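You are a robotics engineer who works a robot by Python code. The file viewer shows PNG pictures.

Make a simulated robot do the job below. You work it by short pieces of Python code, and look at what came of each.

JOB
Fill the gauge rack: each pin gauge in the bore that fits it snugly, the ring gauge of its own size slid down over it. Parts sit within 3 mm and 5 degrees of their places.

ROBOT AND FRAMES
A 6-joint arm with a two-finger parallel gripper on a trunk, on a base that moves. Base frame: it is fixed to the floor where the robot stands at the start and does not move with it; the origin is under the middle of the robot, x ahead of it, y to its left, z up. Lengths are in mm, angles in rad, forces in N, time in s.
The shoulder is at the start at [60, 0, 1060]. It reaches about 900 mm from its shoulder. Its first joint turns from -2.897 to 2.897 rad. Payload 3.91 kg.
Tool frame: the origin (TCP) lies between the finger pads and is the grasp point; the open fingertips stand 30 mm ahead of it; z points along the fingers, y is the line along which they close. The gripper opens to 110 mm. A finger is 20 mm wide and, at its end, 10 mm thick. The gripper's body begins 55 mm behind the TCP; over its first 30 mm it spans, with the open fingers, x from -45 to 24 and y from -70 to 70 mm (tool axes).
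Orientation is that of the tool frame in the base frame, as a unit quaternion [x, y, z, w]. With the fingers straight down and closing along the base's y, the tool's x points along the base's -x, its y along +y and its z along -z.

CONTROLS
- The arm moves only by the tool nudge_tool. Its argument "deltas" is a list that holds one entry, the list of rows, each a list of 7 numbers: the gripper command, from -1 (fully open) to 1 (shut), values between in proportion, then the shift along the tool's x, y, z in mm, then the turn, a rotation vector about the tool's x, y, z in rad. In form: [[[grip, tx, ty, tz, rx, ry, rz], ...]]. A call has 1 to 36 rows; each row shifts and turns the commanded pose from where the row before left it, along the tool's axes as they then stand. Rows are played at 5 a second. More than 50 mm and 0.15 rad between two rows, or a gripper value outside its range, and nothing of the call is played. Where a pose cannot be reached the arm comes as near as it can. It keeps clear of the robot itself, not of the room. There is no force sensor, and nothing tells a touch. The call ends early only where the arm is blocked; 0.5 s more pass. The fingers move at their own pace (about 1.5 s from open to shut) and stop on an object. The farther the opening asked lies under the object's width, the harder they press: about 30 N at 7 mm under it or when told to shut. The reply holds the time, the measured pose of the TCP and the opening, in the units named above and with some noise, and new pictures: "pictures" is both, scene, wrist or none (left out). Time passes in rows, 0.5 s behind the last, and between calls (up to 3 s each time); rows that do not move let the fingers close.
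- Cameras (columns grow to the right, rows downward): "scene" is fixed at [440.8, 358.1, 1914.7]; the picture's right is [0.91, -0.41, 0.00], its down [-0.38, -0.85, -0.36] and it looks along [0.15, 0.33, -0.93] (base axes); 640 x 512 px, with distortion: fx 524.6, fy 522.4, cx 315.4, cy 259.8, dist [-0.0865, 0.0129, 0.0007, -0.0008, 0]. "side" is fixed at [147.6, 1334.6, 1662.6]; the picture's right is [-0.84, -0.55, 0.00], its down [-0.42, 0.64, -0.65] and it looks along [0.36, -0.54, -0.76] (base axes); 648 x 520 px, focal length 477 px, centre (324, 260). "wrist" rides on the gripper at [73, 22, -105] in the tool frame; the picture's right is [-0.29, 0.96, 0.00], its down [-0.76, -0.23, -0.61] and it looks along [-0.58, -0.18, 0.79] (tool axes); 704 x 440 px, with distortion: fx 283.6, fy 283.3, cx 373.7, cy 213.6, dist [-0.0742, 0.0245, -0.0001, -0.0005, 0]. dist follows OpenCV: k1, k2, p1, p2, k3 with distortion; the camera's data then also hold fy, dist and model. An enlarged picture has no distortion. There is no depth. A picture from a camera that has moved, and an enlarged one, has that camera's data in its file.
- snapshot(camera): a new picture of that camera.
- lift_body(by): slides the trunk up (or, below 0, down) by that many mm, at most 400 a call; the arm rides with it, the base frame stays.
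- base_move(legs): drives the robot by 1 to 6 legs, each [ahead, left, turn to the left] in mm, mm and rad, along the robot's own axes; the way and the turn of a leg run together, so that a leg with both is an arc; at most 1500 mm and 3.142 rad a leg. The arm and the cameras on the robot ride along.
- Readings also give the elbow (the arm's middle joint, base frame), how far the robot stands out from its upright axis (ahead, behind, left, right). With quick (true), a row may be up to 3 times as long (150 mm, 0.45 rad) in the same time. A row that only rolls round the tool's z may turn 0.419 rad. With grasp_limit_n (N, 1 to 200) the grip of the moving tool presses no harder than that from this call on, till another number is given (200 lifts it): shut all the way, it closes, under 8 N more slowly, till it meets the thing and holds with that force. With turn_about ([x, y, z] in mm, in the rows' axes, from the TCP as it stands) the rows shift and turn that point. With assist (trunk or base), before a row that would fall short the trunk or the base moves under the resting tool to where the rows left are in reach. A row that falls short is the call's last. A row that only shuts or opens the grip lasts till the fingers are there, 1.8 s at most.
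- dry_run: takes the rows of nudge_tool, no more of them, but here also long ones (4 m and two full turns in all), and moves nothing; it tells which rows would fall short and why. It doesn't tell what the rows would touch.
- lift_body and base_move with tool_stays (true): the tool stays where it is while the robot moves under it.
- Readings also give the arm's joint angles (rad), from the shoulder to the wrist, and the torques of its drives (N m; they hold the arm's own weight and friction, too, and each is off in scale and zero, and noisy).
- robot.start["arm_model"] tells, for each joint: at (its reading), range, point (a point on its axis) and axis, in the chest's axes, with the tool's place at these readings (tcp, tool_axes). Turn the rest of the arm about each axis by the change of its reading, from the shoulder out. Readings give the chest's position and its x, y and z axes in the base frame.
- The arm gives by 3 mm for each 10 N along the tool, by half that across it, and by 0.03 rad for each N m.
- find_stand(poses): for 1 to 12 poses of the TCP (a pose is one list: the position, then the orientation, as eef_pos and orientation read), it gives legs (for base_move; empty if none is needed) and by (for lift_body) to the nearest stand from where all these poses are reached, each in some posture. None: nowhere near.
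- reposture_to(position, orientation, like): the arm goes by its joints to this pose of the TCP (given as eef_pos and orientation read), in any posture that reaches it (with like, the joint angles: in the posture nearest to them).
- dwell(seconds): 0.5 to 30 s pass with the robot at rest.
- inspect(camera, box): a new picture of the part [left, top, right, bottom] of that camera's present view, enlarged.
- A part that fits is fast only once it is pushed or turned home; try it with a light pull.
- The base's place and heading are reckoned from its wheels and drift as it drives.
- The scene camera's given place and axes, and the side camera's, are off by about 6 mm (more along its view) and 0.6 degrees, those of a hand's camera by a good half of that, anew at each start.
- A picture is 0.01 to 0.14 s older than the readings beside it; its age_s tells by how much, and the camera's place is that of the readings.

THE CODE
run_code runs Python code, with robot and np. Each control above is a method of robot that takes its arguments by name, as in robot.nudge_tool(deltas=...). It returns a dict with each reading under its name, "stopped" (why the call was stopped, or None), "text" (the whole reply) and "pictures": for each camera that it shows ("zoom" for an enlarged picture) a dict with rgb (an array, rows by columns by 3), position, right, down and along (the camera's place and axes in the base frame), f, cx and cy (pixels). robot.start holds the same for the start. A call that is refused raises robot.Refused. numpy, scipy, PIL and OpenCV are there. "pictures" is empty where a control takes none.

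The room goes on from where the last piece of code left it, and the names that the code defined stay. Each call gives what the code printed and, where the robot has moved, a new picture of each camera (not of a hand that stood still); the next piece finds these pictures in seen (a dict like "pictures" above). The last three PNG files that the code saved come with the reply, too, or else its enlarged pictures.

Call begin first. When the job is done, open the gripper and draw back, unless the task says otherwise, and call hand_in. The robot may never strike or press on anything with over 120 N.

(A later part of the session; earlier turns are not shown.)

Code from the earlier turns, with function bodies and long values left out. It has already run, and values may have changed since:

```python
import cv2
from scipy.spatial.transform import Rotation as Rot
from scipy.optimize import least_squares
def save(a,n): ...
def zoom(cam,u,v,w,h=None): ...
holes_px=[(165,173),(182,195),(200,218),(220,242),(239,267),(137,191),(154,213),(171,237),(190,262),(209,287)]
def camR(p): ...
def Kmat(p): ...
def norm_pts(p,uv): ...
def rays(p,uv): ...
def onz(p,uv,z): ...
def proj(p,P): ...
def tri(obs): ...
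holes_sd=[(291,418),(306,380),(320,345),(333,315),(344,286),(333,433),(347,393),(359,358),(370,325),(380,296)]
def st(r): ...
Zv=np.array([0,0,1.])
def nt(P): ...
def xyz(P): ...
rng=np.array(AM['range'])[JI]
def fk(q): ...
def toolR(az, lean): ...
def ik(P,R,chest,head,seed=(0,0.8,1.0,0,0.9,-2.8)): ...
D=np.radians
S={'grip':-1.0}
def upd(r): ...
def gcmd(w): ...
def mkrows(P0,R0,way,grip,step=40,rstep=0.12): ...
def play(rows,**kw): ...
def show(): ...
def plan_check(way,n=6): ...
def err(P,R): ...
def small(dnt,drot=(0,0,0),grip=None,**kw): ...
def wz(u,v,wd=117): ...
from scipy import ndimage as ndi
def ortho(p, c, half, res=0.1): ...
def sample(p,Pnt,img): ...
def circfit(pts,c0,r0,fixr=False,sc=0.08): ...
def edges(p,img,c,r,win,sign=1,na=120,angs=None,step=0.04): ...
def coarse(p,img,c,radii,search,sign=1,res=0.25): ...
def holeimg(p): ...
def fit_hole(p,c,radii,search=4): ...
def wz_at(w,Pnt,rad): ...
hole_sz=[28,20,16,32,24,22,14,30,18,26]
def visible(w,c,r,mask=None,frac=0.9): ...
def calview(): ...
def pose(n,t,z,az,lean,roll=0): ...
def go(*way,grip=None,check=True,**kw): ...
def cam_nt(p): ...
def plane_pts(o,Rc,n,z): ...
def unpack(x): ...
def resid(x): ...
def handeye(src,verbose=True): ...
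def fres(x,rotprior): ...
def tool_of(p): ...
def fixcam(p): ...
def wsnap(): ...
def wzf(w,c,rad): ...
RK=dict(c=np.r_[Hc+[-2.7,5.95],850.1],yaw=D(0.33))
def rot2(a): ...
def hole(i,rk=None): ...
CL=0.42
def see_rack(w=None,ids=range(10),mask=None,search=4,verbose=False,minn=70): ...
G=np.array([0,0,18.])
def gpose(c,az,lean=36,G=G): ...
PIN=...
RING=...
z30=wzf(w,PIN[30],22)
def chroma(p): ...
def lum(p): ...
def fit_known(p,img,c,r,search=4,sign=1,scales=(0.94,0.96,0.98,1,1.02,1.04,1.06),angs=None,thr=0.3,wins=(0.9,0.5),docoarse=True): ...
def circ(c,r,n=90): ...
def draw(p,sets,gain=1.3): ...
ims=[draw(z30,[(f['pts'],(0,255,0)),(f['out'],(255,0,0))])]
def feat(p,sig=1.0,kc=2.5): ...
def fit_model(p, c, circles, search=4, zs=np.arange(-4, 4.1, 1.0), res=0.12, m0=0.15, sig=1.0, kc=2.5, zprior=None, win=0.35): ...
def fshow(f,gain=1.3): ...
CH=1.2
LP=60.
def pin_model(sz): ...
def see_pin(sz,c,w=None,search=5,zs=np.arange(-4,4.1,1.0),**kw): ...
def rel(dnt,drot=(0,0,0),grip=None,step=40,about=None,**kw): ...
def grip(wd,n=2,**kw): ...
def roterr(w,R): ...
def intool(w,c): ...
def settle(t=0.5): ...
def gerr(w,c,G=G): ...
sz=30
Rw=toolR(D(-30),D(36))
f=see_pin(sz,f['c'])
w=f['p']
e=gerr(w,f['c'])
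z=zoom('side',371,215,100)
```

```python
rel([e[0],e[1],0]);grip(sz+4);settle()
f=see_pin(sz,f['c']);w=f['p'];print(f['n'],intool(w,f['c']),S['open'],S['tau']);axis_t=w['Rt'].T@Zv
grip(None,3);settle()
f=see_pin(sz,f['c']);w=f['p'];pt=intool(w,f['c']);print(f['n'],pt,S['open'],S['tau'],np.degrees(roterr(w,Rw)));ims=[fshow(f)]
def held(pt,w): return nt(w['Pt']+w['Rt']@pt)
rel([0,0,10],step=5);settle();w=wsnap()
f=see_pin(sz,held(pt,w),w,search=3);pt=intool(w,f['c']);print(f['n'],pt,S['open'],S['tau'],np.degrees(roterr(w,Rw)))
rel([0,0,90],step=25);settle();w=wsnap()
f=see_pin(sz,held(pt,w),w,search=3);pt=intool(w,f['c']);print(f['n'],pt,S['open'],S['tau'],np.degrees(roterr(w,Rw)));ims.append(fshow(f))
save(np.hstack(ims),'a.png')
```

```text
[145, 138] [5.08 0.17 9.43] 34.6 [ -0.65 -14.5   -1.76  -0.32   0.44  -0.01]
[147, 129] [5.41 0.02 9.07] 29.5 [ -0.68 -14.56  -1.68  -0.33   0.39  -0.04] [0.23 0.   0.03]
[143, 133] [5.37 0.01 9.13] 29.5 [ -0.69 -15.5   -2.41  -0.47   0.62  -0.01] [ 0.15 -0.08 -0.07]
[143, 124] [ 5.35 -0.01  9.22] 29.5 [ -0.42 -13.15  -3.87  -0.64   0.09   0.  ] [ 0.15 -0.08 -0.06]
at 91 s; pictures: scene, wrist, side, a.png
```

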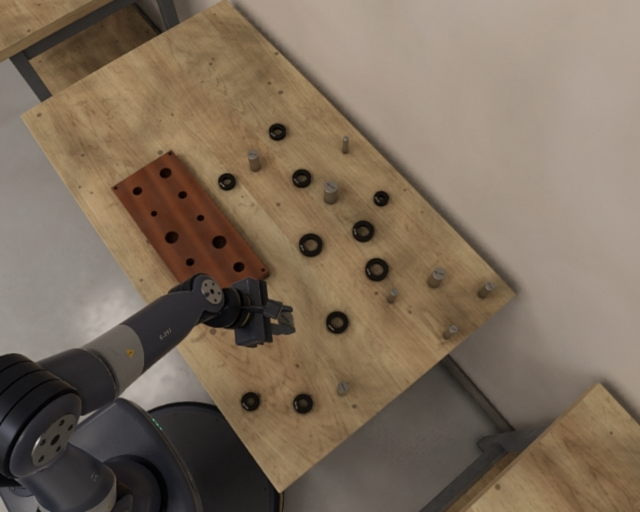

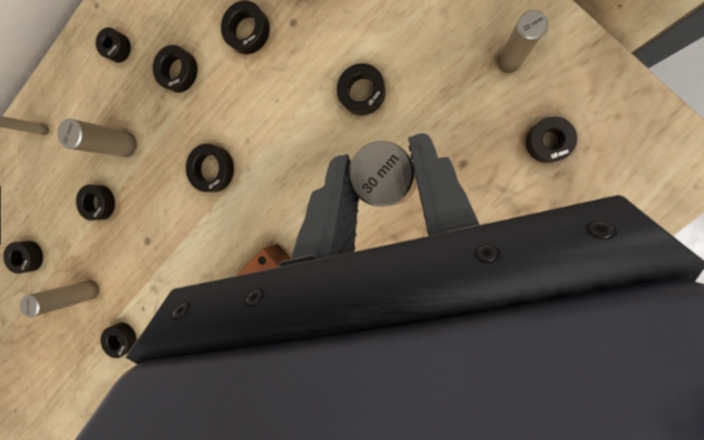

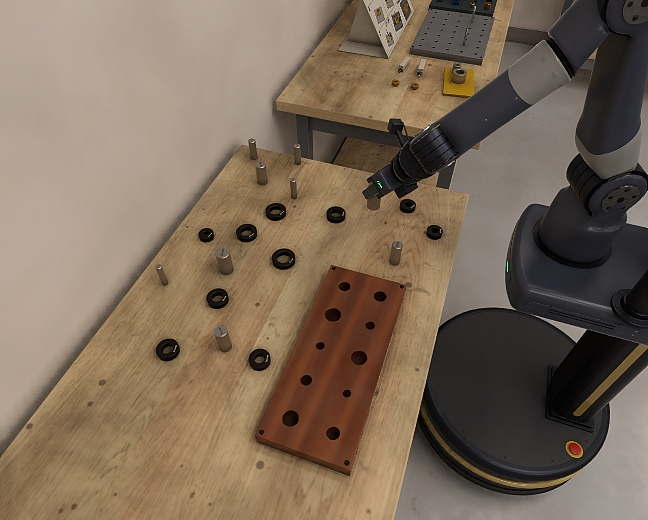

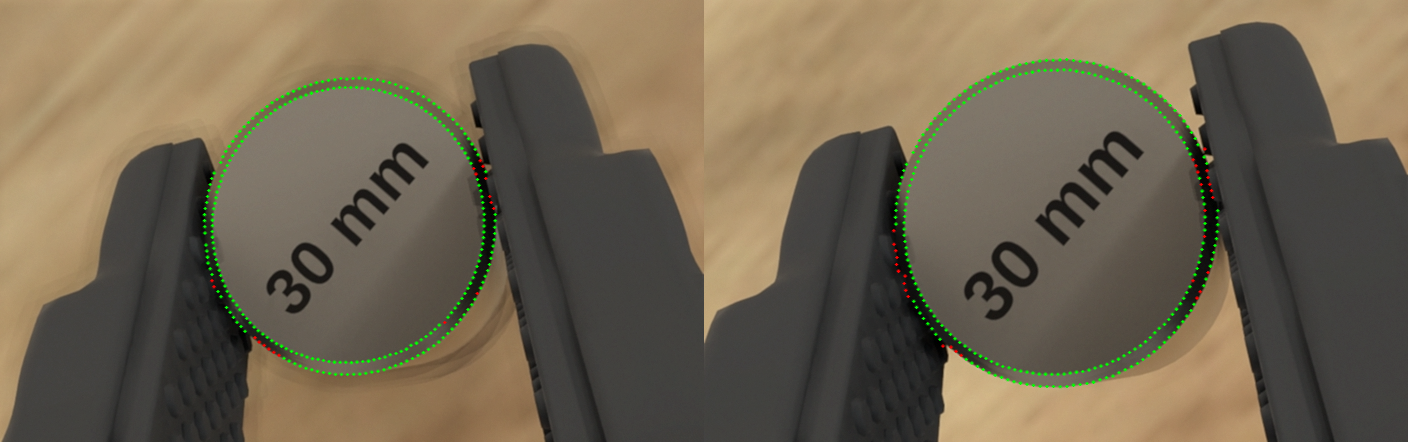

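```python
bodymask=np.zeros((440,704),np.uint8)
cv2.fillPoly(bodymask,[np.array([(75,440),(125,358),(172,285),(622,193),(704,272),(704,440)])],1)
def mask_for(w,opening,objs=()):
    m=bodymask.copy()
    for sg in (-1,1):
        pts=[(x,sg*(opening/2+y),z) for x in (-10.5,10.5) for y,z in ((-0.5,31),(10,31),(17,10),(19,-50),(-0.5,-50))]
        uv=proj(w,w['Pt']+np.array(pts)@w['Rt'].T);cv2.fillConvexPoly(m,cv2.convexHull(uv.astype(np.int32)),1)
    for c,r,h in objs:
        Pn=np.vstack([circ(c,r,16),circ(np.array(c)-[0,0,h],r,16)]);cc=(xyz(Pn)-w['position'])@camR(w).T
        if (cc[:,2]<=0).any() or (np.hypot(cc[:,0],cc[:,1])/cc[:,2]).max()>2: continue
        cv2.fillConvexPoly(m,cv2.convexHull(proj(w,xyz(Pn)).astype(np.int32)),1)
    return m
FILLED=set();RINGED=set()
HI={s:i for i,s in enumerate(hole_sz)}
def rack_objs(): return [(hole(i)+[0,0,39],hole_sz[i]/2,39) for i in FILLED]
def aim_pin(sz,pt,axis_t,verbose=True,search=4):
    w=wsnap();f=see_pin(sz,held(pt,w),w,search=2.5,zs=np.arange(-3,3.1,1.));pt=intool(w,f['c'])
    ax=nt(w['Rt']@axis_t);bot=f['c']-LP*ax
    rk=see_rack(w,[i for i in range(10) if i not in FILLED and i!=HI[sz]],mask_for(w,S['open'],[(f['c'],sz/2,60)]+rack_objs()),search=search)
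    e=hole(HI[sz],rk)+[0,0,0.8]-bot
    if verbose: print('pin in tool',pt,f['n'],'| rack',rk['c'],round(np.degrees(rk['yaw']),2),rk['ids'],round(rk['rms'],3),'| hole-bottom',e,'tilt',np.degrees(ax[:2]),'tau',S['tau'][:5])
    return dict(e=e,pt=pt,ax=ax,rk=rk,f=f,w=w)
axis_t=axis_t*[1,0,1];axis_t/=np.linalg.norm(axis_t);print(axis_t,np.degrees(np.arctan2(axis_t[0],-axis_t[2])))
hi=HI[sz];az=0
go(gpose(hole(hi)+[0,0,LP+65],az,G=pt),gpose(hole(hi)+[0,0,LP+15],az,G=pt));settle()
a=aim_pin(sz,pt,axis_t)
rel(a['e']+[0,0,3],np.cross(a['ax'],Zv),about=pt-LP*axis_t,step=10);settle()
a=aim_pin(sz,pt,axis_t)
def fixedviews(i,wd=107):
    out=[]
    for cam,hp in (('scene',holes_px),('side',holes_sd)):
        out.append(zoom(cam,hp[i][0],hp[i][1]-8,wd))
    return out
zz=fixedviews(hi);save(np.hstack([np.clip(z['rgb'][:512]*1.4,0,255) for z in zz]),'a.png')
```

```text
[ 0.59  0.   -0.81] 36.12091052811027
pin in tool [5.57 0.06 8.87] [148, 116] | rack [600.36 815.   850.54] 0.44 [0, 1, 2, 3, 5, 8, 9] 0.048 | hole-bottom [  0.48   0.28 -17.15] tilt [-0.05 -0.05] tau [ -0.55 -20.18  -4.2   -0.62   0.23]
pin in tool [5.58 0.06 8.85] [148, 119] | rack [599.89 814.5  851.76] 0.28 [0, 1, 2, 3, 5, 8, 9] 0.076 | hole-bottom [ 0.41 -0.51 -3.85] tilt [-0.04  0.01] tau [ -0.63 -20.42  -3.88  -0.65   0.21]
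at 96 s; pictures: scene, wrist, side, a.png
```

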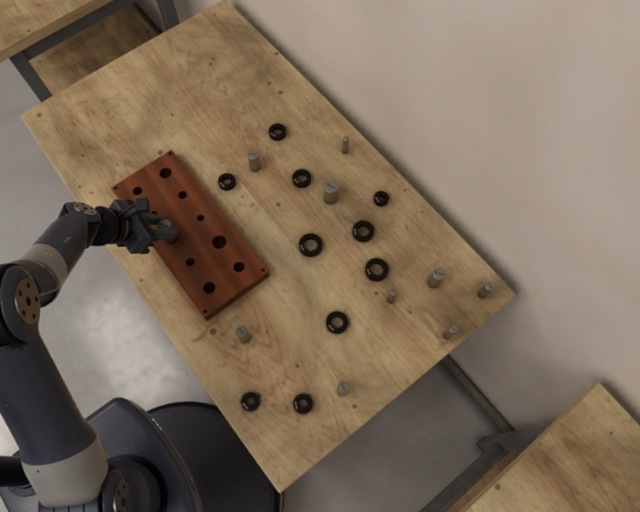

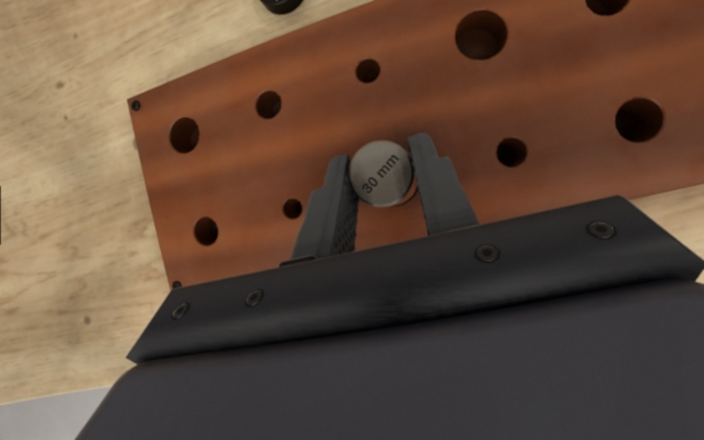

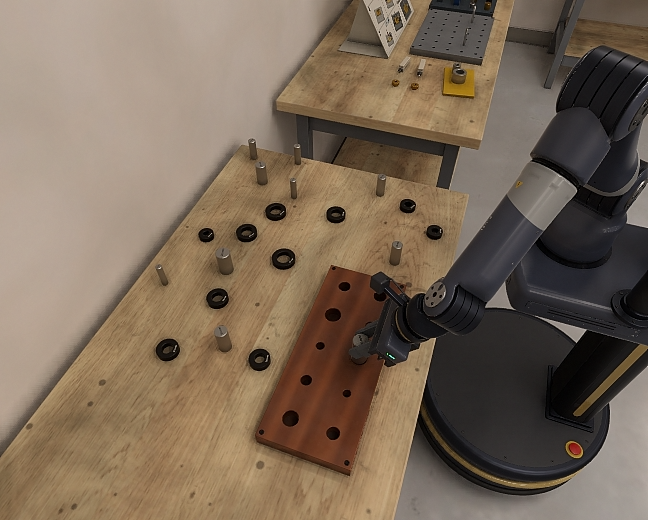

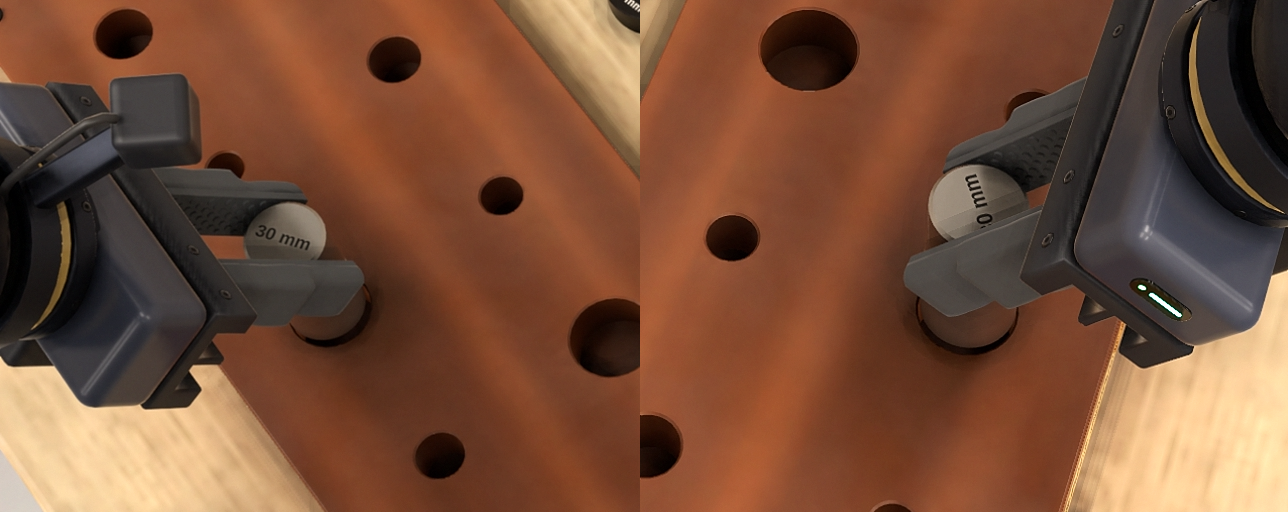

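```python
rel([a['e'][0],a['e'][1],0]);rel([0,0,a['e'][2]-4],step=2);settle()
a=aim_pin(sz,pt,axis_t)
assert a['e'][2]>2.8 and np.linalg.norm(a['pt']-pt)<1.2
rel([0,0,-8],step=3);settle()
a=aim_pin(sz,pt,axis_t)
assert a['e'][2]>10 and np.linalg.norm(a['pt']-pt)<1.2
rel([0,0,a['e'][2]-20.5],step=3);settle()
a=aim_pin(sz,pt,axis_t)
rel([0,0,-2],step=1);settle()
a=aim_pin(sz,pt,axis_t)
save(fshow(a['f']),'a.png')
```

```text
pin in tool [5.58 0.06 8.83] [150, 118] | rack [599.09 814.88 850.19] 0.44 [0, 1, 2, 5, 6, 8, 9] 0.052 | hole-bottom [-0.06  0.35  4.64] tilt [ 0.12 -0.16] tau [ -0.57 -19.64  -3.75  -0.69   0.34]
pin in tool [5.59 0.06 8.82] [148, 117] | rack [599.83 814.77 849.39] 0.3 [0, 1, 2, 5, 6, 8, 9] 0.043 | hole-bottom [-0.08  0.01 12.82] tilt [ 0.17 -0.21] tau [ -0.56 -20.78  -3.78  -0.63   0.26]
pin in tool [5.59 0.05 8.79] [148, 114] | rack [599.04 814.95 851.55] 0.33 [0, 1, 2, 5, 6, 8] 0.056 | hole-bottom [-0.09  0.19 20.6 ] tilt [ 0.27 -0.41] tau [  0.75 -20.26  -3.45  -0.79   0.8 ]
pin in tool [5.59 0.05 8.79] [148, 116] | rack [598.97 815.55 850.46] 0.28 [0, 1, 2, 5, 6, 8] 0.051 | hole-bottom [-0.07  0.18 21.16] tilt [ 0.24 -0.29] tau [  0.54 -19.44  -3.16  -0.72   0.77]
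at 102 s; pictures: scene, wrist, side, a.png
```

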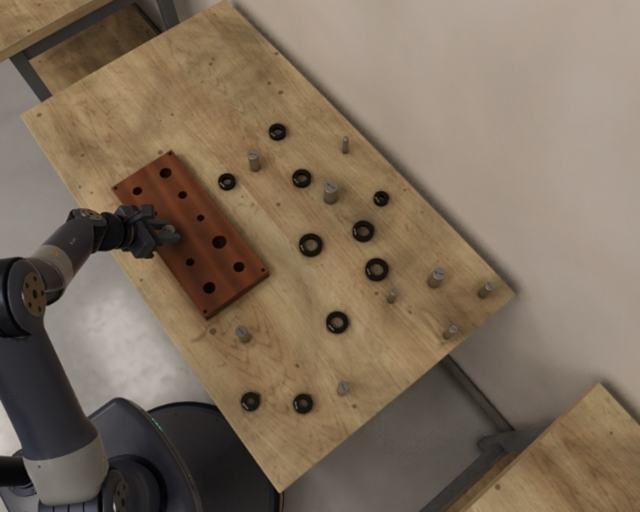

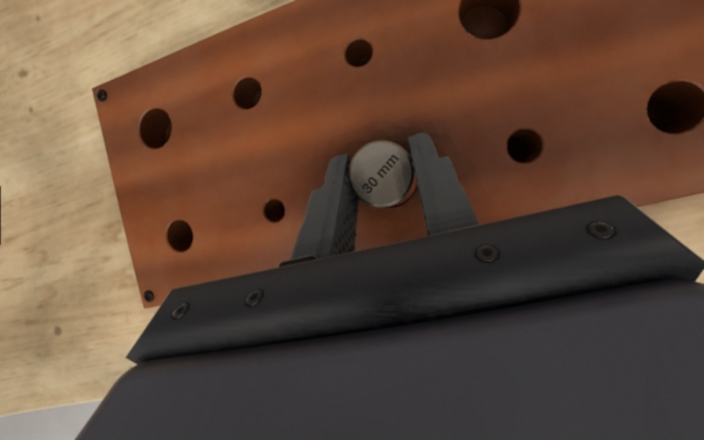

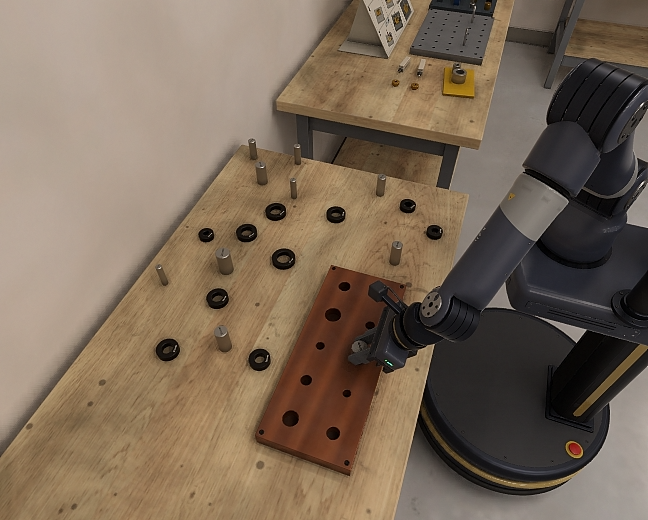

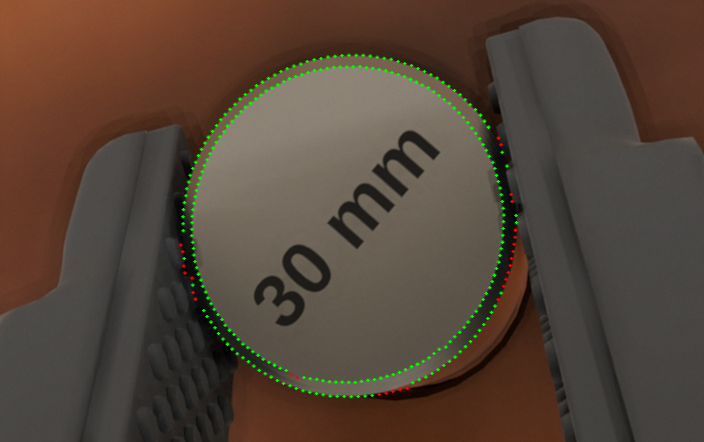

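```python
def check_seated(sz,verbose=True):
    w=wsnap();i=HI[sz];f=see_pin(sz,hole(i)+[0,0,39.5],w,search=3)
    rk=see_rack(w,[j for j in range(10) if j not in FILLED and j!=i],mask_for(w,S['open'],[(f['c'],sz/2,60)]+rack_objs()))
    d=f['c']-hole(i,rk)-[0,0,0.8]
    if verbose: print('pin',sz,'top rel. rack top',d,f['n'],rk['ids'])
    return d,f
grip(sz+16);settle();d,f=check_seated(sz)
rel([0,0,50],step=20);settle();d,f=check_seated(sz)
FILLED.add(hi)
save(fshow(f),'a.png')
```

```text
pin 30 top rel. rack top [ 0.22 -0.2  38.41] [150, 143] [0, 1, 2, 5, 8]
pin 30 top rel. rack top [ 0.15 -0.26 38.78] [149, 137] [0, 1, 2, 3, 5, 8, 9]
at 104 s; pictures: scene, wrist, side, a.png
```

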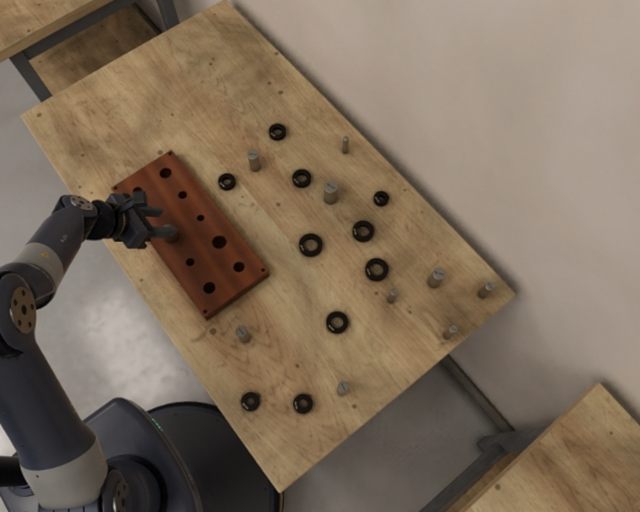

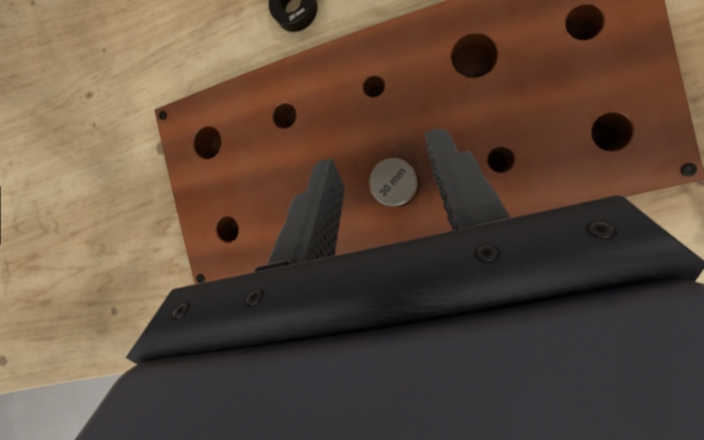

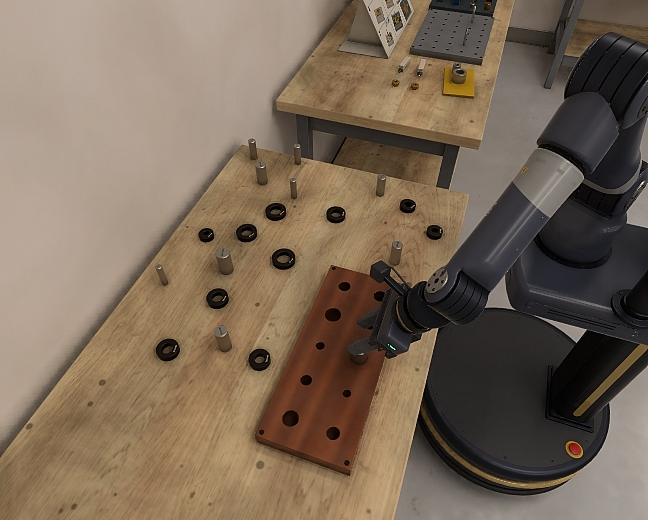

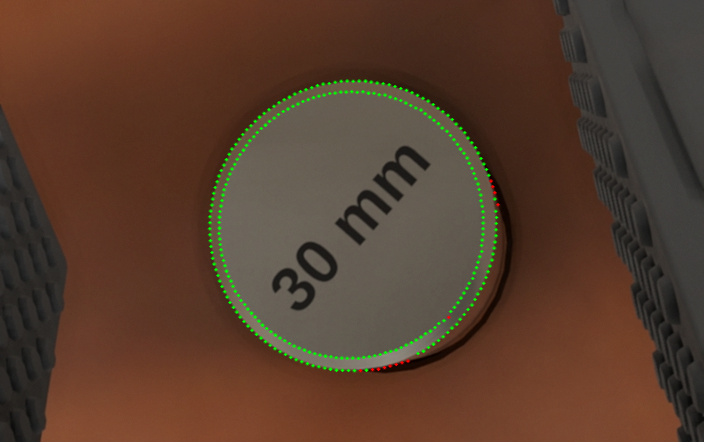

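```python
PTOP={7:np.array([0.18,-0.23,39.4])}   # seated pin top relative to hole(i)
def see_rack2(w,skip=(),objs=(),search=4,usepins=True,maxpins=4):
    mask=mask_for(w,S['open'],list(objs)+rack_objs());obs={};pobs={}
    for i in range(10):
        if i in FILLED or i in skip: continue
        c=hole(i);r=(hole_sz[i]+CL)/2
        if not visible(w,c,r+1,mask,0.8): continue
        z=wzf(w,c,r+search+1.5);f=fit_hole(z,c,r*np.array([0.98,1,1.02]),search=search)
        if f and f['n']>70 and abs(f['r']/r-1)<0.04: obs[i]=f
    if usepins and len(obs)<4:
        mask=mask_for(w,S['open'],list(objs))
        for i in sorted(FILLED,key=lambda i:np.linalg.norm(hole(i)-nt(w['Pt']))):
            if i in skip or len(pobs)>=maxpins: continue
            c=hole(i)+PTOP[i]
            if not visible(w,c,hole_sz[i]/2+1,mask,0.9): continue
            try: f=see_pin(hole_sz[i],c,w,search=search,zs=np.arange(-2,2.1,1.),zprior=(c[2],0.2))
            except Exception as ex: continue
            if sum(f['n'])>150: pobs[i]=f
    if len(obs)+len(pobs)==0: return None
    o,Rc=cam_nt(w)
    def parts(x):
        rk=dict(c=x[:3],yaw=x[3]/200);out=[]
        for i,f in obs.items(): out.append(np.linalg.norm(plane_pts(o,Rc,f['rays'],x[2])-hole(i,rk)[:2],axis=1)-(hole_sz[i]+CL)/2)
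        for i,f in pobs.items():
            c=hole(i,rk)+PTOP[i];p=o+(f['c']-o)*(c[2]-o[2])/(f['c'][2]-o[2]);out.append(np.repeat(np.r_[(p-c)[:2],0.15*(f['c'][2]-c[2])],20)*0.5)
        return out
    def f(x): return np.concatenate(parts(x)+[[(x[3]-RK['yaw']*200)*0.1,(x[2]-RK['c'][2])*0.03]])
    s=least_squares(f,np.r_[RK['c'],RK['yaw']*200],loss='soft_l1',f_scale=0.1)
    return dict(c=s.x[:3],yaw=s.x[3]/200,ids=list(obs),pins=list(pobs),rms=float(np.sqrt(np.mean(s.fun**2))),w=w,obs=obs,pobs=pobs)
def rks(rk): return 'rack %s %.2f h%s p%s rms %.3f'%(rk['c'],np.degrees(rk['yaw']),rk['ids'],rk['pins'],rk['rms'])
def aim_pin(sz,pt,axis_t,verbose=True,search=4):
    w=wsnap();f=see_pin(sz,held(pt,w),w,search=2.5,zs=np.arange(-3,3.1,1.));pt=intool(w,f['c'])
    ax=nt(w['Rt']@axis_t);bot=f['c']-LP*ax
    rk=see_rack2(w,[HI[sz]],[(f['c'],sz/2,60)],search=search)
    e=hole(HI[sz],rk)+[0,0,0.8]-bot
    if verbose: print(' pt',pt,f['n'],rks(rk),'| e',e,'tilt',np.degrees(ax[:2]))
    return dict(e=e,pt=pt,ax=ax,rk=rk,f=f,w=w)
def check_seated(sz,verbose=True):
    w=wsnap();i=HI[sz];f=see_pin(sz,hole(i)+[0,0,39.5],w,search=4)
    rk=see_rack2(w,[i],[(f['c'],sz/2,40)])
    d=f['c']-hole(i,rk)
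    if verbose: print(' pin',sz,'top rel. rack top',d-[0,0,0.8],f['n'],rks(rk))
    return d,f
def path_ok(way,n=8,margin=0.1,verbose=True):
    q=S['q'];Pc,Rc=S['P'],S['R'];ok=True
    for P1,R1 in way:
        rv=Rot.from_matrix(Rc.T@R1).as_rotvec()
        for s in np.linspace(0,1,n+1)[1:]:
            q2,e=ik(Pc+(P1-Pc)*s,Rc@Rot.from_rotvec(rv*s).as_matrix(),S['chest'],S['head'],q)
            m=np.minimum(q2-rng[:,0],rng[:,1]-q2).min()
            if e>0.5 or m<margin or abs(q2[4])<0.22 or np.abs(q2-q).max()>0.7:
                ok=False
                if verbose: print('path problem',nt(Pc+(P1-Pc)*s),q2,round(e,2))
            q=q2
        Pc,Rc=P1,R1
    return ok
def sgo(*way,**kw):
    assert path_ok(way);return go(*way,**kw)
def up_to(z): 
    P=S['P'].copy();P[2]=max(P[2],z);return P,S['R']
def pick_pin(sz,az,lean=36,via=()):
    Rw=toolR(D(az),D(lean));c=PIN[sz].copy();c[2]=879.5
    assert path_ok([up_to(965),*via,gpose(c+[0,0,70],az,lean),gpose(c+[0,0,-10],az,lean)])
    go(up_to(965),*via,gpose(c+[0,0,70],az,lean),grip=gcmd(sz+26));settle()
    f=see_pin(sz,c,search=9,zs=np.arange(-3,3.1,1.5));w=f['p'];e=gerr(w,f['c']);print('hover',f['c'],f['n'],e,'table est',PIN[sz])
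    assert sum(f['n'])>170 and abs(f['c'][2]-879.5)<4
    rel(e+[0,0,22],roterr(w,Rw),about=G,step=25);settle()
    f=see_pin(sz,f['c']);w=f['p'];e=gerr(w,f['c']);print('near',f['c'],f['n'],e)
    assert sum(f['n'])>170 and np.linalg.norm(e[:2])<5 and abs(e[2]+22)<4
    rel(e+[0,0,-10],step=12);settle()
    for k in range(3):
        f=see_pin(sz,f['c'],search=3);w=f['p'];e=gerr(w,f['c']);re=roterr(w,Rw);print('at',f['c'],f['n'],e,np.degrees(re))
        assert sum(f['n'])>170 and np.linalg.norm(e[:2])<4
        if abs(intool(w,f['c'])[1])<0.5 and np.linalg.norm(e[:2])<1.2 and abs(e[2]-10)<1.5 and np.degrees(np.abs(re[:2]).max())<0.3: break
        rel(e-[0,0,10],re*[1,1,0]*0.7,about=G);settle()
    grip(sz+5);settle();w=wsnap();axis_t=w['Rt'].T@Zv*[1,0,1];axis_t/=np.linalg.norm(axis_t);p0=intool(f['p'],f['c'])
    grip(None,3);settle();w=wsnap()
    f=see_pin(sz,held(p0,w),w,search=3,zs=np.arange(-3,3.1,1.));pt=intool(w,f['c']);print('gripped',pt,f['n'],'opening',S['open'])
    assert abs(S['open']-sz)<2
    rel([0,0,10],step=5);rel([0,0,95],step=25);settle();w=wsnap()
    f=see_pin(sz,held(pt,w),w,search=3,zs=np.arange(-3,3.1,1.));pt2=intool(w,f['c']);print('lifted',pt2,f['n'],'opening',S['open'])
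    assert np.linalg.norm(pt2-pt)<1.5
    S.update(pt=pt2,axis_t=axis_t,lean=lean,sz=sz);return f
def over_hole(az,via=()):
    sz,pt,axis_t,lean=S['sz'],S['pt'],S['axis_t'],S['lean'];hi=HI[sz]
    sgo(*via,gpose(hole(hi)+[0,0,LP+65],az,lean,G=pt),gpose(hole(hi)+[0,0,LP+15],az,lean,G=pt));settle()
    a=aim_pin(sz,pt,axis_t,search=6)
    assert np.linalg.norm(a['e'][:2])<8 and abs(a['e'][2]+15)<6
    RK['c']=0.5*(RK['c']+a['rk']['c'])
    rel(a['e']+[0,0,3],np.cross(a['ax'],Zv),about=pt-LP*axis_t,step=10);settle()
    for k in range(3):
        a=aim_pin(sz,pt,axis_t)
        if np.linalg.norm(a['e'][:2])<0.6: break
        rel(a['e']*[0.8,0.8,0]);settle()
    S['a']=a
    zz=fixedviews(hi);save(np.hstack([np.clip(z['rgb'][:512]*1.4,0,255) for z in zz]),'a.png')
def insert():
    sz,pt,axis_t,a=S['sz'],S['pt'],S['axis_t'],S['a'];hi=HI[sz]
    rel([a['e'][0]*0.7,a['e'][1]*0.7,a['e'][2]-4],step=2);settle()
    a=aim_pin(sz,pt,axis_t)
    assert a['e'][2]>2.6 and np.linalg.norm(a['pt']-pt)<1.3
    rel([0,0,-8],step=3);settle()
    a=aim_pin(sz,pt,axis_t)
    assert a['e'][2]>9.5 and np.linalg.norm(a['pt']-pt)<1.3
    rel([0,0,a['e'][2]-21.3],step=3);settle()
    a=aim_pin(sz,pt,axis_t)
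    assert a['e'][2]>19
    grip(sz+16);settle()
    rel([0,0,45],step=20);settle();d,f=check_seated(sz)
    FILLED.add(hi);PTOP[hi]=np.r_[d[:2],39.4];save(fshow(f),'b.png')
f=pick_pin(24,-30)
over_hole(-15)
```

```text
hover [559.58 535.17 879.08] [148, 150] [  2.09   2.06 -70.36] table est [558.57 534.42 882.  ]
near [559.78 534.2  879.05] [149, 150] [ -0.66  -0.75 -20.83]
at [560.75 533.85 879.32] [148, 150] [-0.43 -0.52 11.19] [-0.11  0.31 -0.2 ]
at [558.63 533.77 879.64] [148, 150] [0.46 0.26 9.57] [-0.06  0.19 -0.29]
gripped [ 5.99 -0.01 10.67] [142, 132] opening 23.2
lifted [ 6.01 -0.04 10.64] [148, 132] opening 23.2
 pt [ 6.15  0.02 10.39] [150, 121] rack [599.64 815.71 849.06] 0.33 h[0] p[] rms 0.043 | e [ -0.01   4.2  -13.44] tilt [0.27 0.34]
 pt [ 5.02  0.03 11.9 ] [148, 128] rack [599.56 815.87 851.51] 0.33 h[0] p[] rms 0.043 | e [ 0.27 -0.48 -0.44] tilt [-0.08 -0.06]
at 121 s; pictures: scene, wrist, side, a.png
```

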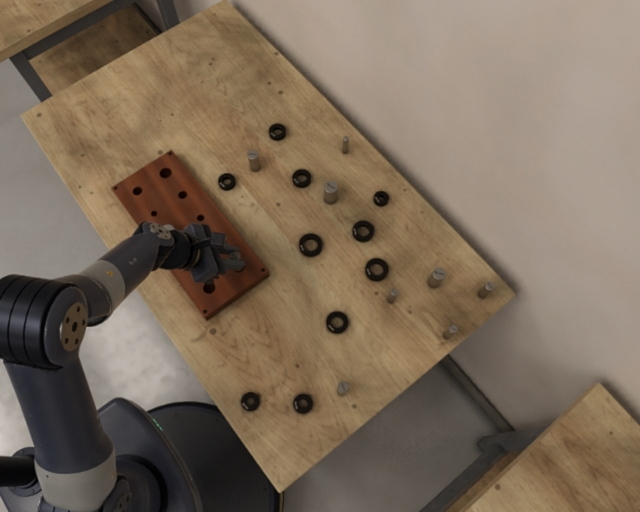

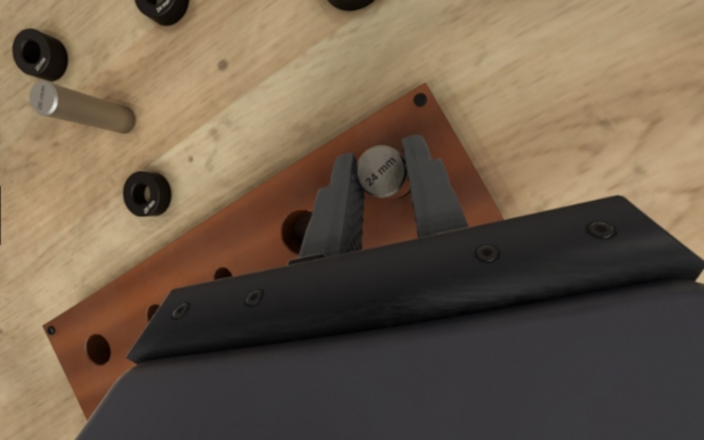

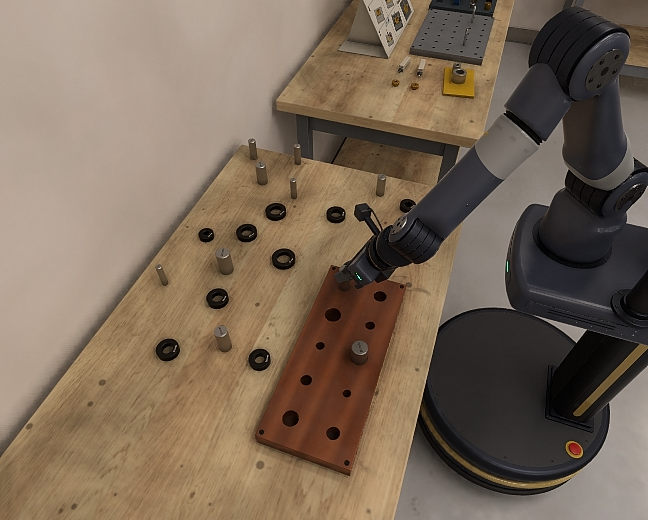

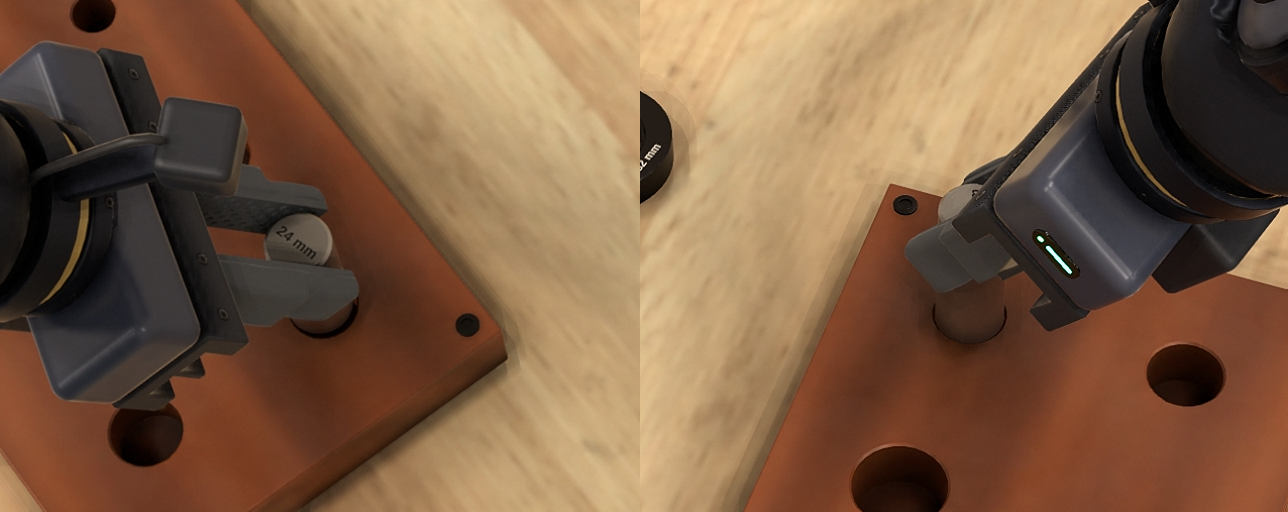

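```python
a=S['a'];ims=[fshow(a['f'])];print(a['f']['bias'])
rel([0,0,10],step=5);settle()
w=wsnap()
for zs in ([-2.],[-1.],[0.],[1.],[2.]):
    f=see_pin(24,held(S['pt'],w),w,search=2.5,zs=np.array(zs));print(zs,intool(w,f['c']),f['n'],f['bias'],round(f['score'],1))
ims.append(fshow(f));save(np.hstack(ims),'a.png');print(S['open'])
```

```text
[0.009, 0.009]
[-2.0] [ 5.02  0.03 11.91] [149, 125] [0.009, 0.009] 105.9
[-1.0] [ 5.01  0.03 11.92] [149, 126] [-0.003, 0.009] 104.8
[0.0] [ 5.01  0.03 11.92] [149, 128] [0.007, 0.01] 98.0
[1.0] [ 5.01  0.03 11.92] [149, 123] [-0.013, 0.011] 88.5
[2.0] [7.66 0.45 7.96] [79, 49] [-0.003, -0.091] 81.9
23.2
at 122 s; pictures: scene, wrist, side, a.png
```

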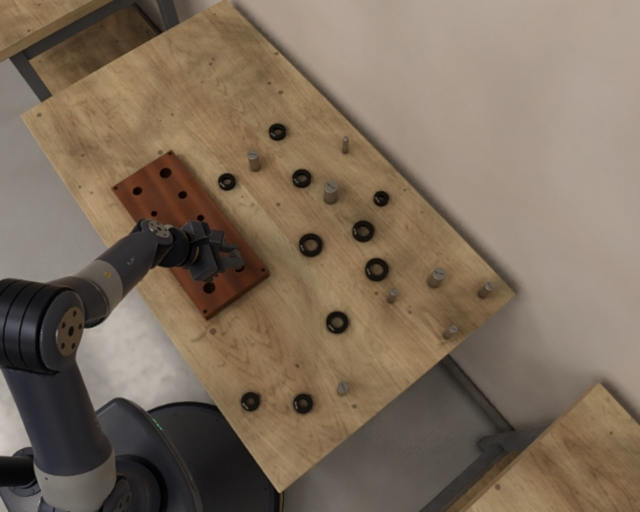

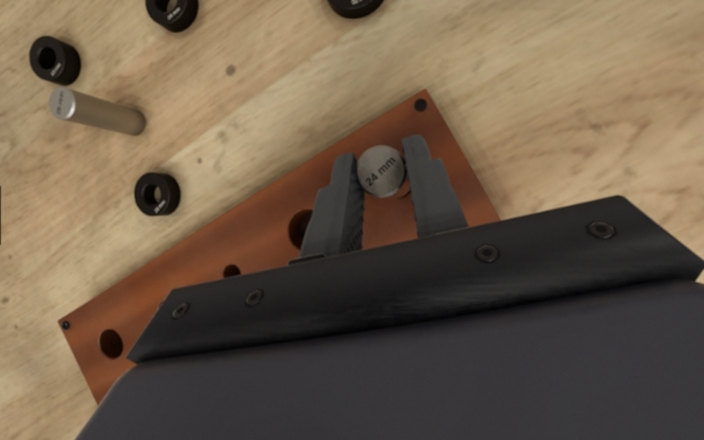

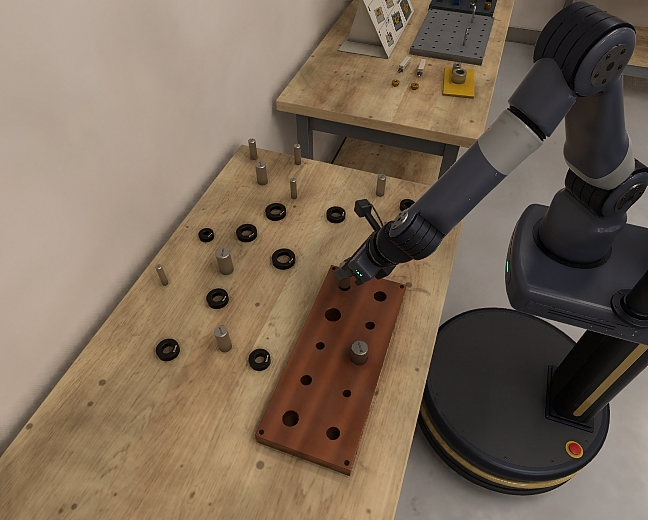

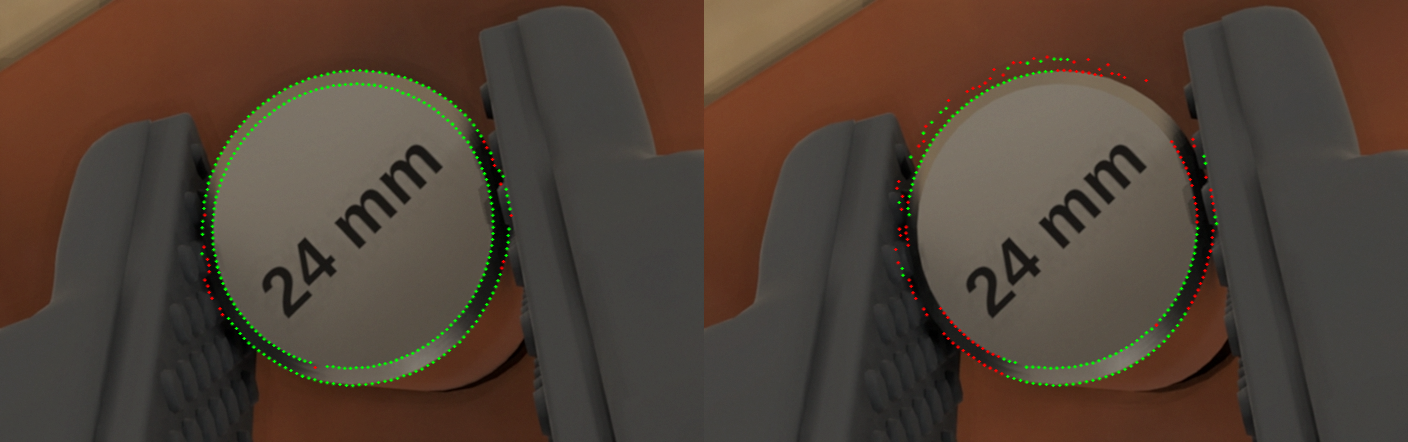

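```python
f=see_pin(24,held(S['pt'],w),w,search=2.5,zs=np.arange(-3,3.1,1));S['pt']=intool(w,f['c'])
ax=nt(w['Rt']@S['axis_t'])
z=wzf(w,f['c']-[0,0,20],18)
im=draw(z,[(circ(f['c']-ax*58.8,12,40),(0,255,0))],2.0)
save(np.hstack([im,np.clip(z['rgb']*2.0,0,255)]),'a.png')
```

```text
at 122 s; pictures: a.png
```

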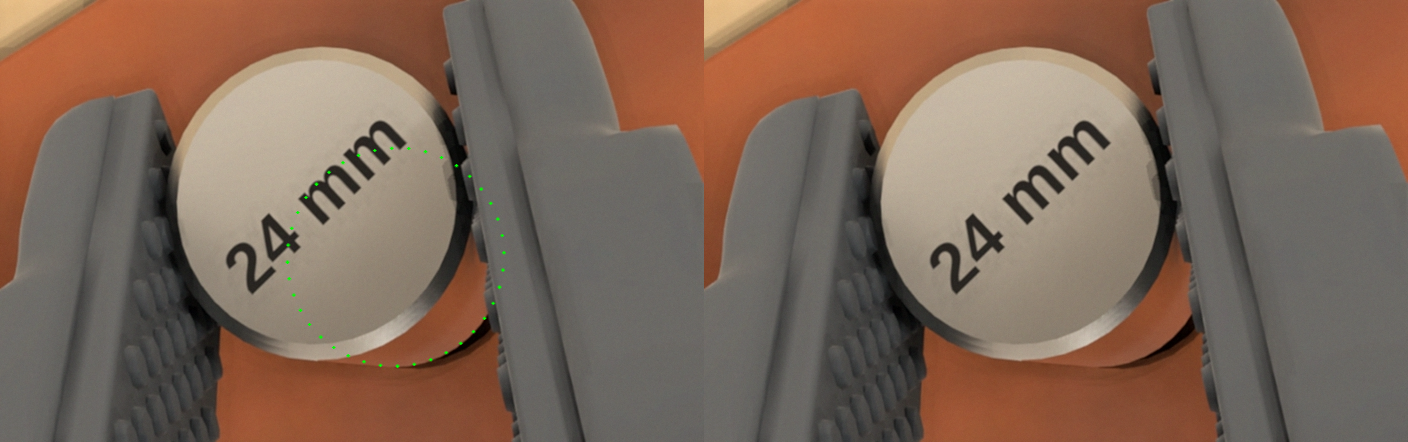

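```python
def vis_angles(w,c,r,mask,n=120):
    a=np.linspace(0,2*np.pi,n,endpoint=False);Pw=xyz(circ(c,r,n))
    cc=(Pw-w['position'])@camR(w).T
    if (cc[:,2]<=0).any() or (np.hypot(cc[:,0],cc[:,1])/cc[:,2]).max()>1.7: return a[:0]
    uv=proj(w,Pw);ins=(uv[:,0]>4)&(uv[:,0]<699)&(uv[:,1]>4)&(uv[:,1]<435)
    ins[ins]=mask[uv[ins,1].astype(int),uv[ins,0].astype(int)]==0
    return a[ins]
def fit_arc(p,c,r,angs,search=3):
    img=holeimg(p);c=np.array(c,float);res=0.2
    o,g=ortho(dict(p,rgb=img),c,r+search+1,res);gy,gx=np.gradient(o,res);gy=ndi.gaussian_filter(np.nan_to_num(gy),1);gx=ndi.gaussian_filter(np.nan_to_num(gx),1)
    ns=int(search/res);acc=0
    for aa in angs:
        i=int(round((r*np.cos(aa)-g[0])/res));j=int(round((r*np.sin(aa)-g[0])/res));sl=np.s_[i-ns:i+ns+1,j-ns:j+ns+1]
        t=np.maximum(gy[sl]*np.cos(aa)+gx[sl]*np.sin(aa)-np.abs(-gy[sl]*np.sin(aa)+gx[sl]*np.cos(aa)),0);acc=acc+t/(t+0.4)
    k=np.unravel_index(acc.argmax(),acc.shape);c[:2]+=(np.array(k)-ns)*res
    pts,s,a=edges(p,img,c,r,0.6,1,angs=angs);pts=pts[s>0.2]
    if len(pts)<25: return None
    cc,rr,rs=circfit(pts,c,r);inl=np.abs(rs)<0.15
    if inl.sum()<max(25,0.7*len(angs)) or abs(rr/r-1)>0.05: return None
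    return dict(c=np.r_[cc,c[2]],r=rr,n=int(inl.sum()),pts=pts[inl],rays=norm_pts(p,proj(p,xyz(np.c_[pts[inl],np.full(inl.sum(),c[2])]))))
def see_rack2(w,skip=(),objs=(),search=4,usepins=True,maxpins=4):
    mask=mask_for(w,S['open'],list(objs)+rack_objs());obs={};pobs={}
    mask=cv2.dilate(mask,np.ones((5,5),np.uint8))
    for i in range(10):
        if i in FILLED or i in skip: continue
        c=hole(i);r=(hole_sz[i]+CL)/2;an=vis_angles(w,c,r,mask)
        if len(an)<50: continue
        f=fit_arc(wzf(w,c,r+search+1.5),c,r,an,search)
        if f: obs[i]=f
    if usepins and len(obs)<4:
        mask=mask_for(w,S['open'],list(objs))
        for i in sorted(FILLED,key=lambda i:np.linalg.norm(hole(i)-nt(w['Pt']))):
            if i in skip or len(pobs)>=maxpins: continue
            c=hole(i)+PTOP[i]
            if not visible(w,c,hole_sz[i]/2+1,mask,0.7): continue
            try: f=see_pin(hole_sz[i],c,w,search=search,zs=np.arange(-2,2.1,1.),zprior=(c[2],0.2))
            except Exception as ex: continue
            if sum(f['n'])>130: pobs[i]=f
    if len(obs)+len(pobs)==0: return None
    o,Rc=cam_nt(w)
    def parts(x):
        rk=dict(c=x[:3],yaw=x[3]/200);out=[]
        for i,f in obs.items(): out.append(np.linalg.norm(plane_pts(o,Rc,f['rays'],x[2])-hole(i,rk)[:2],axis=1)-(hole_sz[i]+CL)/2)
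        for i,f in pobs.items():
            c=hole(i,rk)+PTOP[i];p=o+(f['c']-o)*(c[2]-o[2])/(f['c'][2]-o[2]);out.append(np.repeat(np.r_[(p-c)[:2],0.15*(f['c'][2]-c[2])],20)*0.5)
        return out
    def f(x): return np.concatenate(parts(x)+[[(x[3]-RK['yaw']*200)*0.1,(x[2]-RK['c'][2])*0.03]])
    s=least_squares(f,np.r_[RK['c'],RK['yaw']*200],loss='soft_l1',f_scale=0.1)
    return dict(c=s.x[:3],yaw=s.x[3]/200,ids=list(obs),pins=list(pobs),rms=float(np.sqrt(np.mean(s.fun**2))),w=w,obs=obs,pobs=pobs)
def pinview(a):
    f=a['f'];sz=S['sz'];z=wzf(a['w'],f['c']-[0,0,20],sz/2+6)
    return draw(z,[(circ(f['c']-a['ax']*58.8,sz/2,30),(0,255,0))],1.8)
def over_hole(az,via=(),high=True):
    sz,pt,axis_t,lean=S['sz'],S['pt'],S['axis_t'],S['lean'];hi=HI[sz]
    way=list(via)+([gpose(hole(hi)+[0,0,LP+65],az,lean,G=pt)] if high else [])+[gpose(hole(hi)+[0,0,LP+17],az,lean,G=pt)]
    sgo(*way,step=30,rstep=0.09);settle()
    a=aim_pin(sz,pt,axis_t,search=5);pt=S['pt']=a['pt']
    assert np.linalg.norm(a['e'][:2])<8 and abs(a['e'][2]+17)<6 and len(a['rk']['ids'])+len(a['rk']['pins'])>=2
    RK['c']=0.5*(RK['c']+a['rk']['c'])
    rel(a['e']+[0,0,4],np.cross(a['ax'],Zv),about=pt-LP*axis_t,step=6);settle()
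    for k in range(3):
        a=aim_pin(sz,pt,axis_t);pt=S['pt']=a['pt']
        if np.linalg.norm(a['e'][:2])<0.6: break
        rel(a['e']*[0.8,0.8,0]);settle()
    S['a']=a
    zz=fixedviews(hi);save(np.hstack([np.clip(z['rgb'][:440]*1.4,0,255) for z in zz]+[pinview(a)]),'a.png')
over_hole(8,high=False)
```

```text
pt [ 4.99  0.03 12.01] [149, 125] rack [600.69 815.39 850.42] 0.33 h[0, 1, 2, 3, 5, 6] p[] rms 0.085 | e [  0.36  -0.13 -15.81] tilt [ 0.02 -0.1 ]
 pt [ 4.98  0.02 12.03] [149, 127] rack [598.28 814.64 849.32] 0.38 h[0, 1, 2, 3, 5, 6] p[] rms 0.075 | e [ 0.81  0.12 -3.19] tilt [ 0.12 -0.12]
 pt [ 4.99  0.03 12.  ] [148, 127] rack [599.46 815.42 850.  ] 0.36 h[0, 1, 2, 3, 5, 6] p[] rms 0.066 | e [-0.1   0.56 -3.03] tilt [ 0.07 -0.11]
Traceback (most recent call last):
  File "code35", line 68, in <module>
    over_hole(8,high=False)
    ~~~~~~~~~^^^^^^^^^^^^^^
  File "code35", line 67, in over_hole
    zz=fixedviews(hi);save(np.hstack([np.clip(z['rgb'][:440]*1.4,0,255) for z in zz]+[pinview(a)]),'a.png')
                           ~~~~~~~~~^^^^^^^^^^^^^^^^^^^^^^^^^^^^^^^^^^^^^^^^^^^^^^^^^^^^^^^^^^^^^^
ValueError: all the input array dimensions except for the concatenation axis must match exactly, but along dimension 0, the array at index 0 has size 440 and the array at index 2 has size 442
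at 126 s; pictures: scene, wrist, side, 582_zoom.png, 583_zoom.png, 584_zoom.png
```

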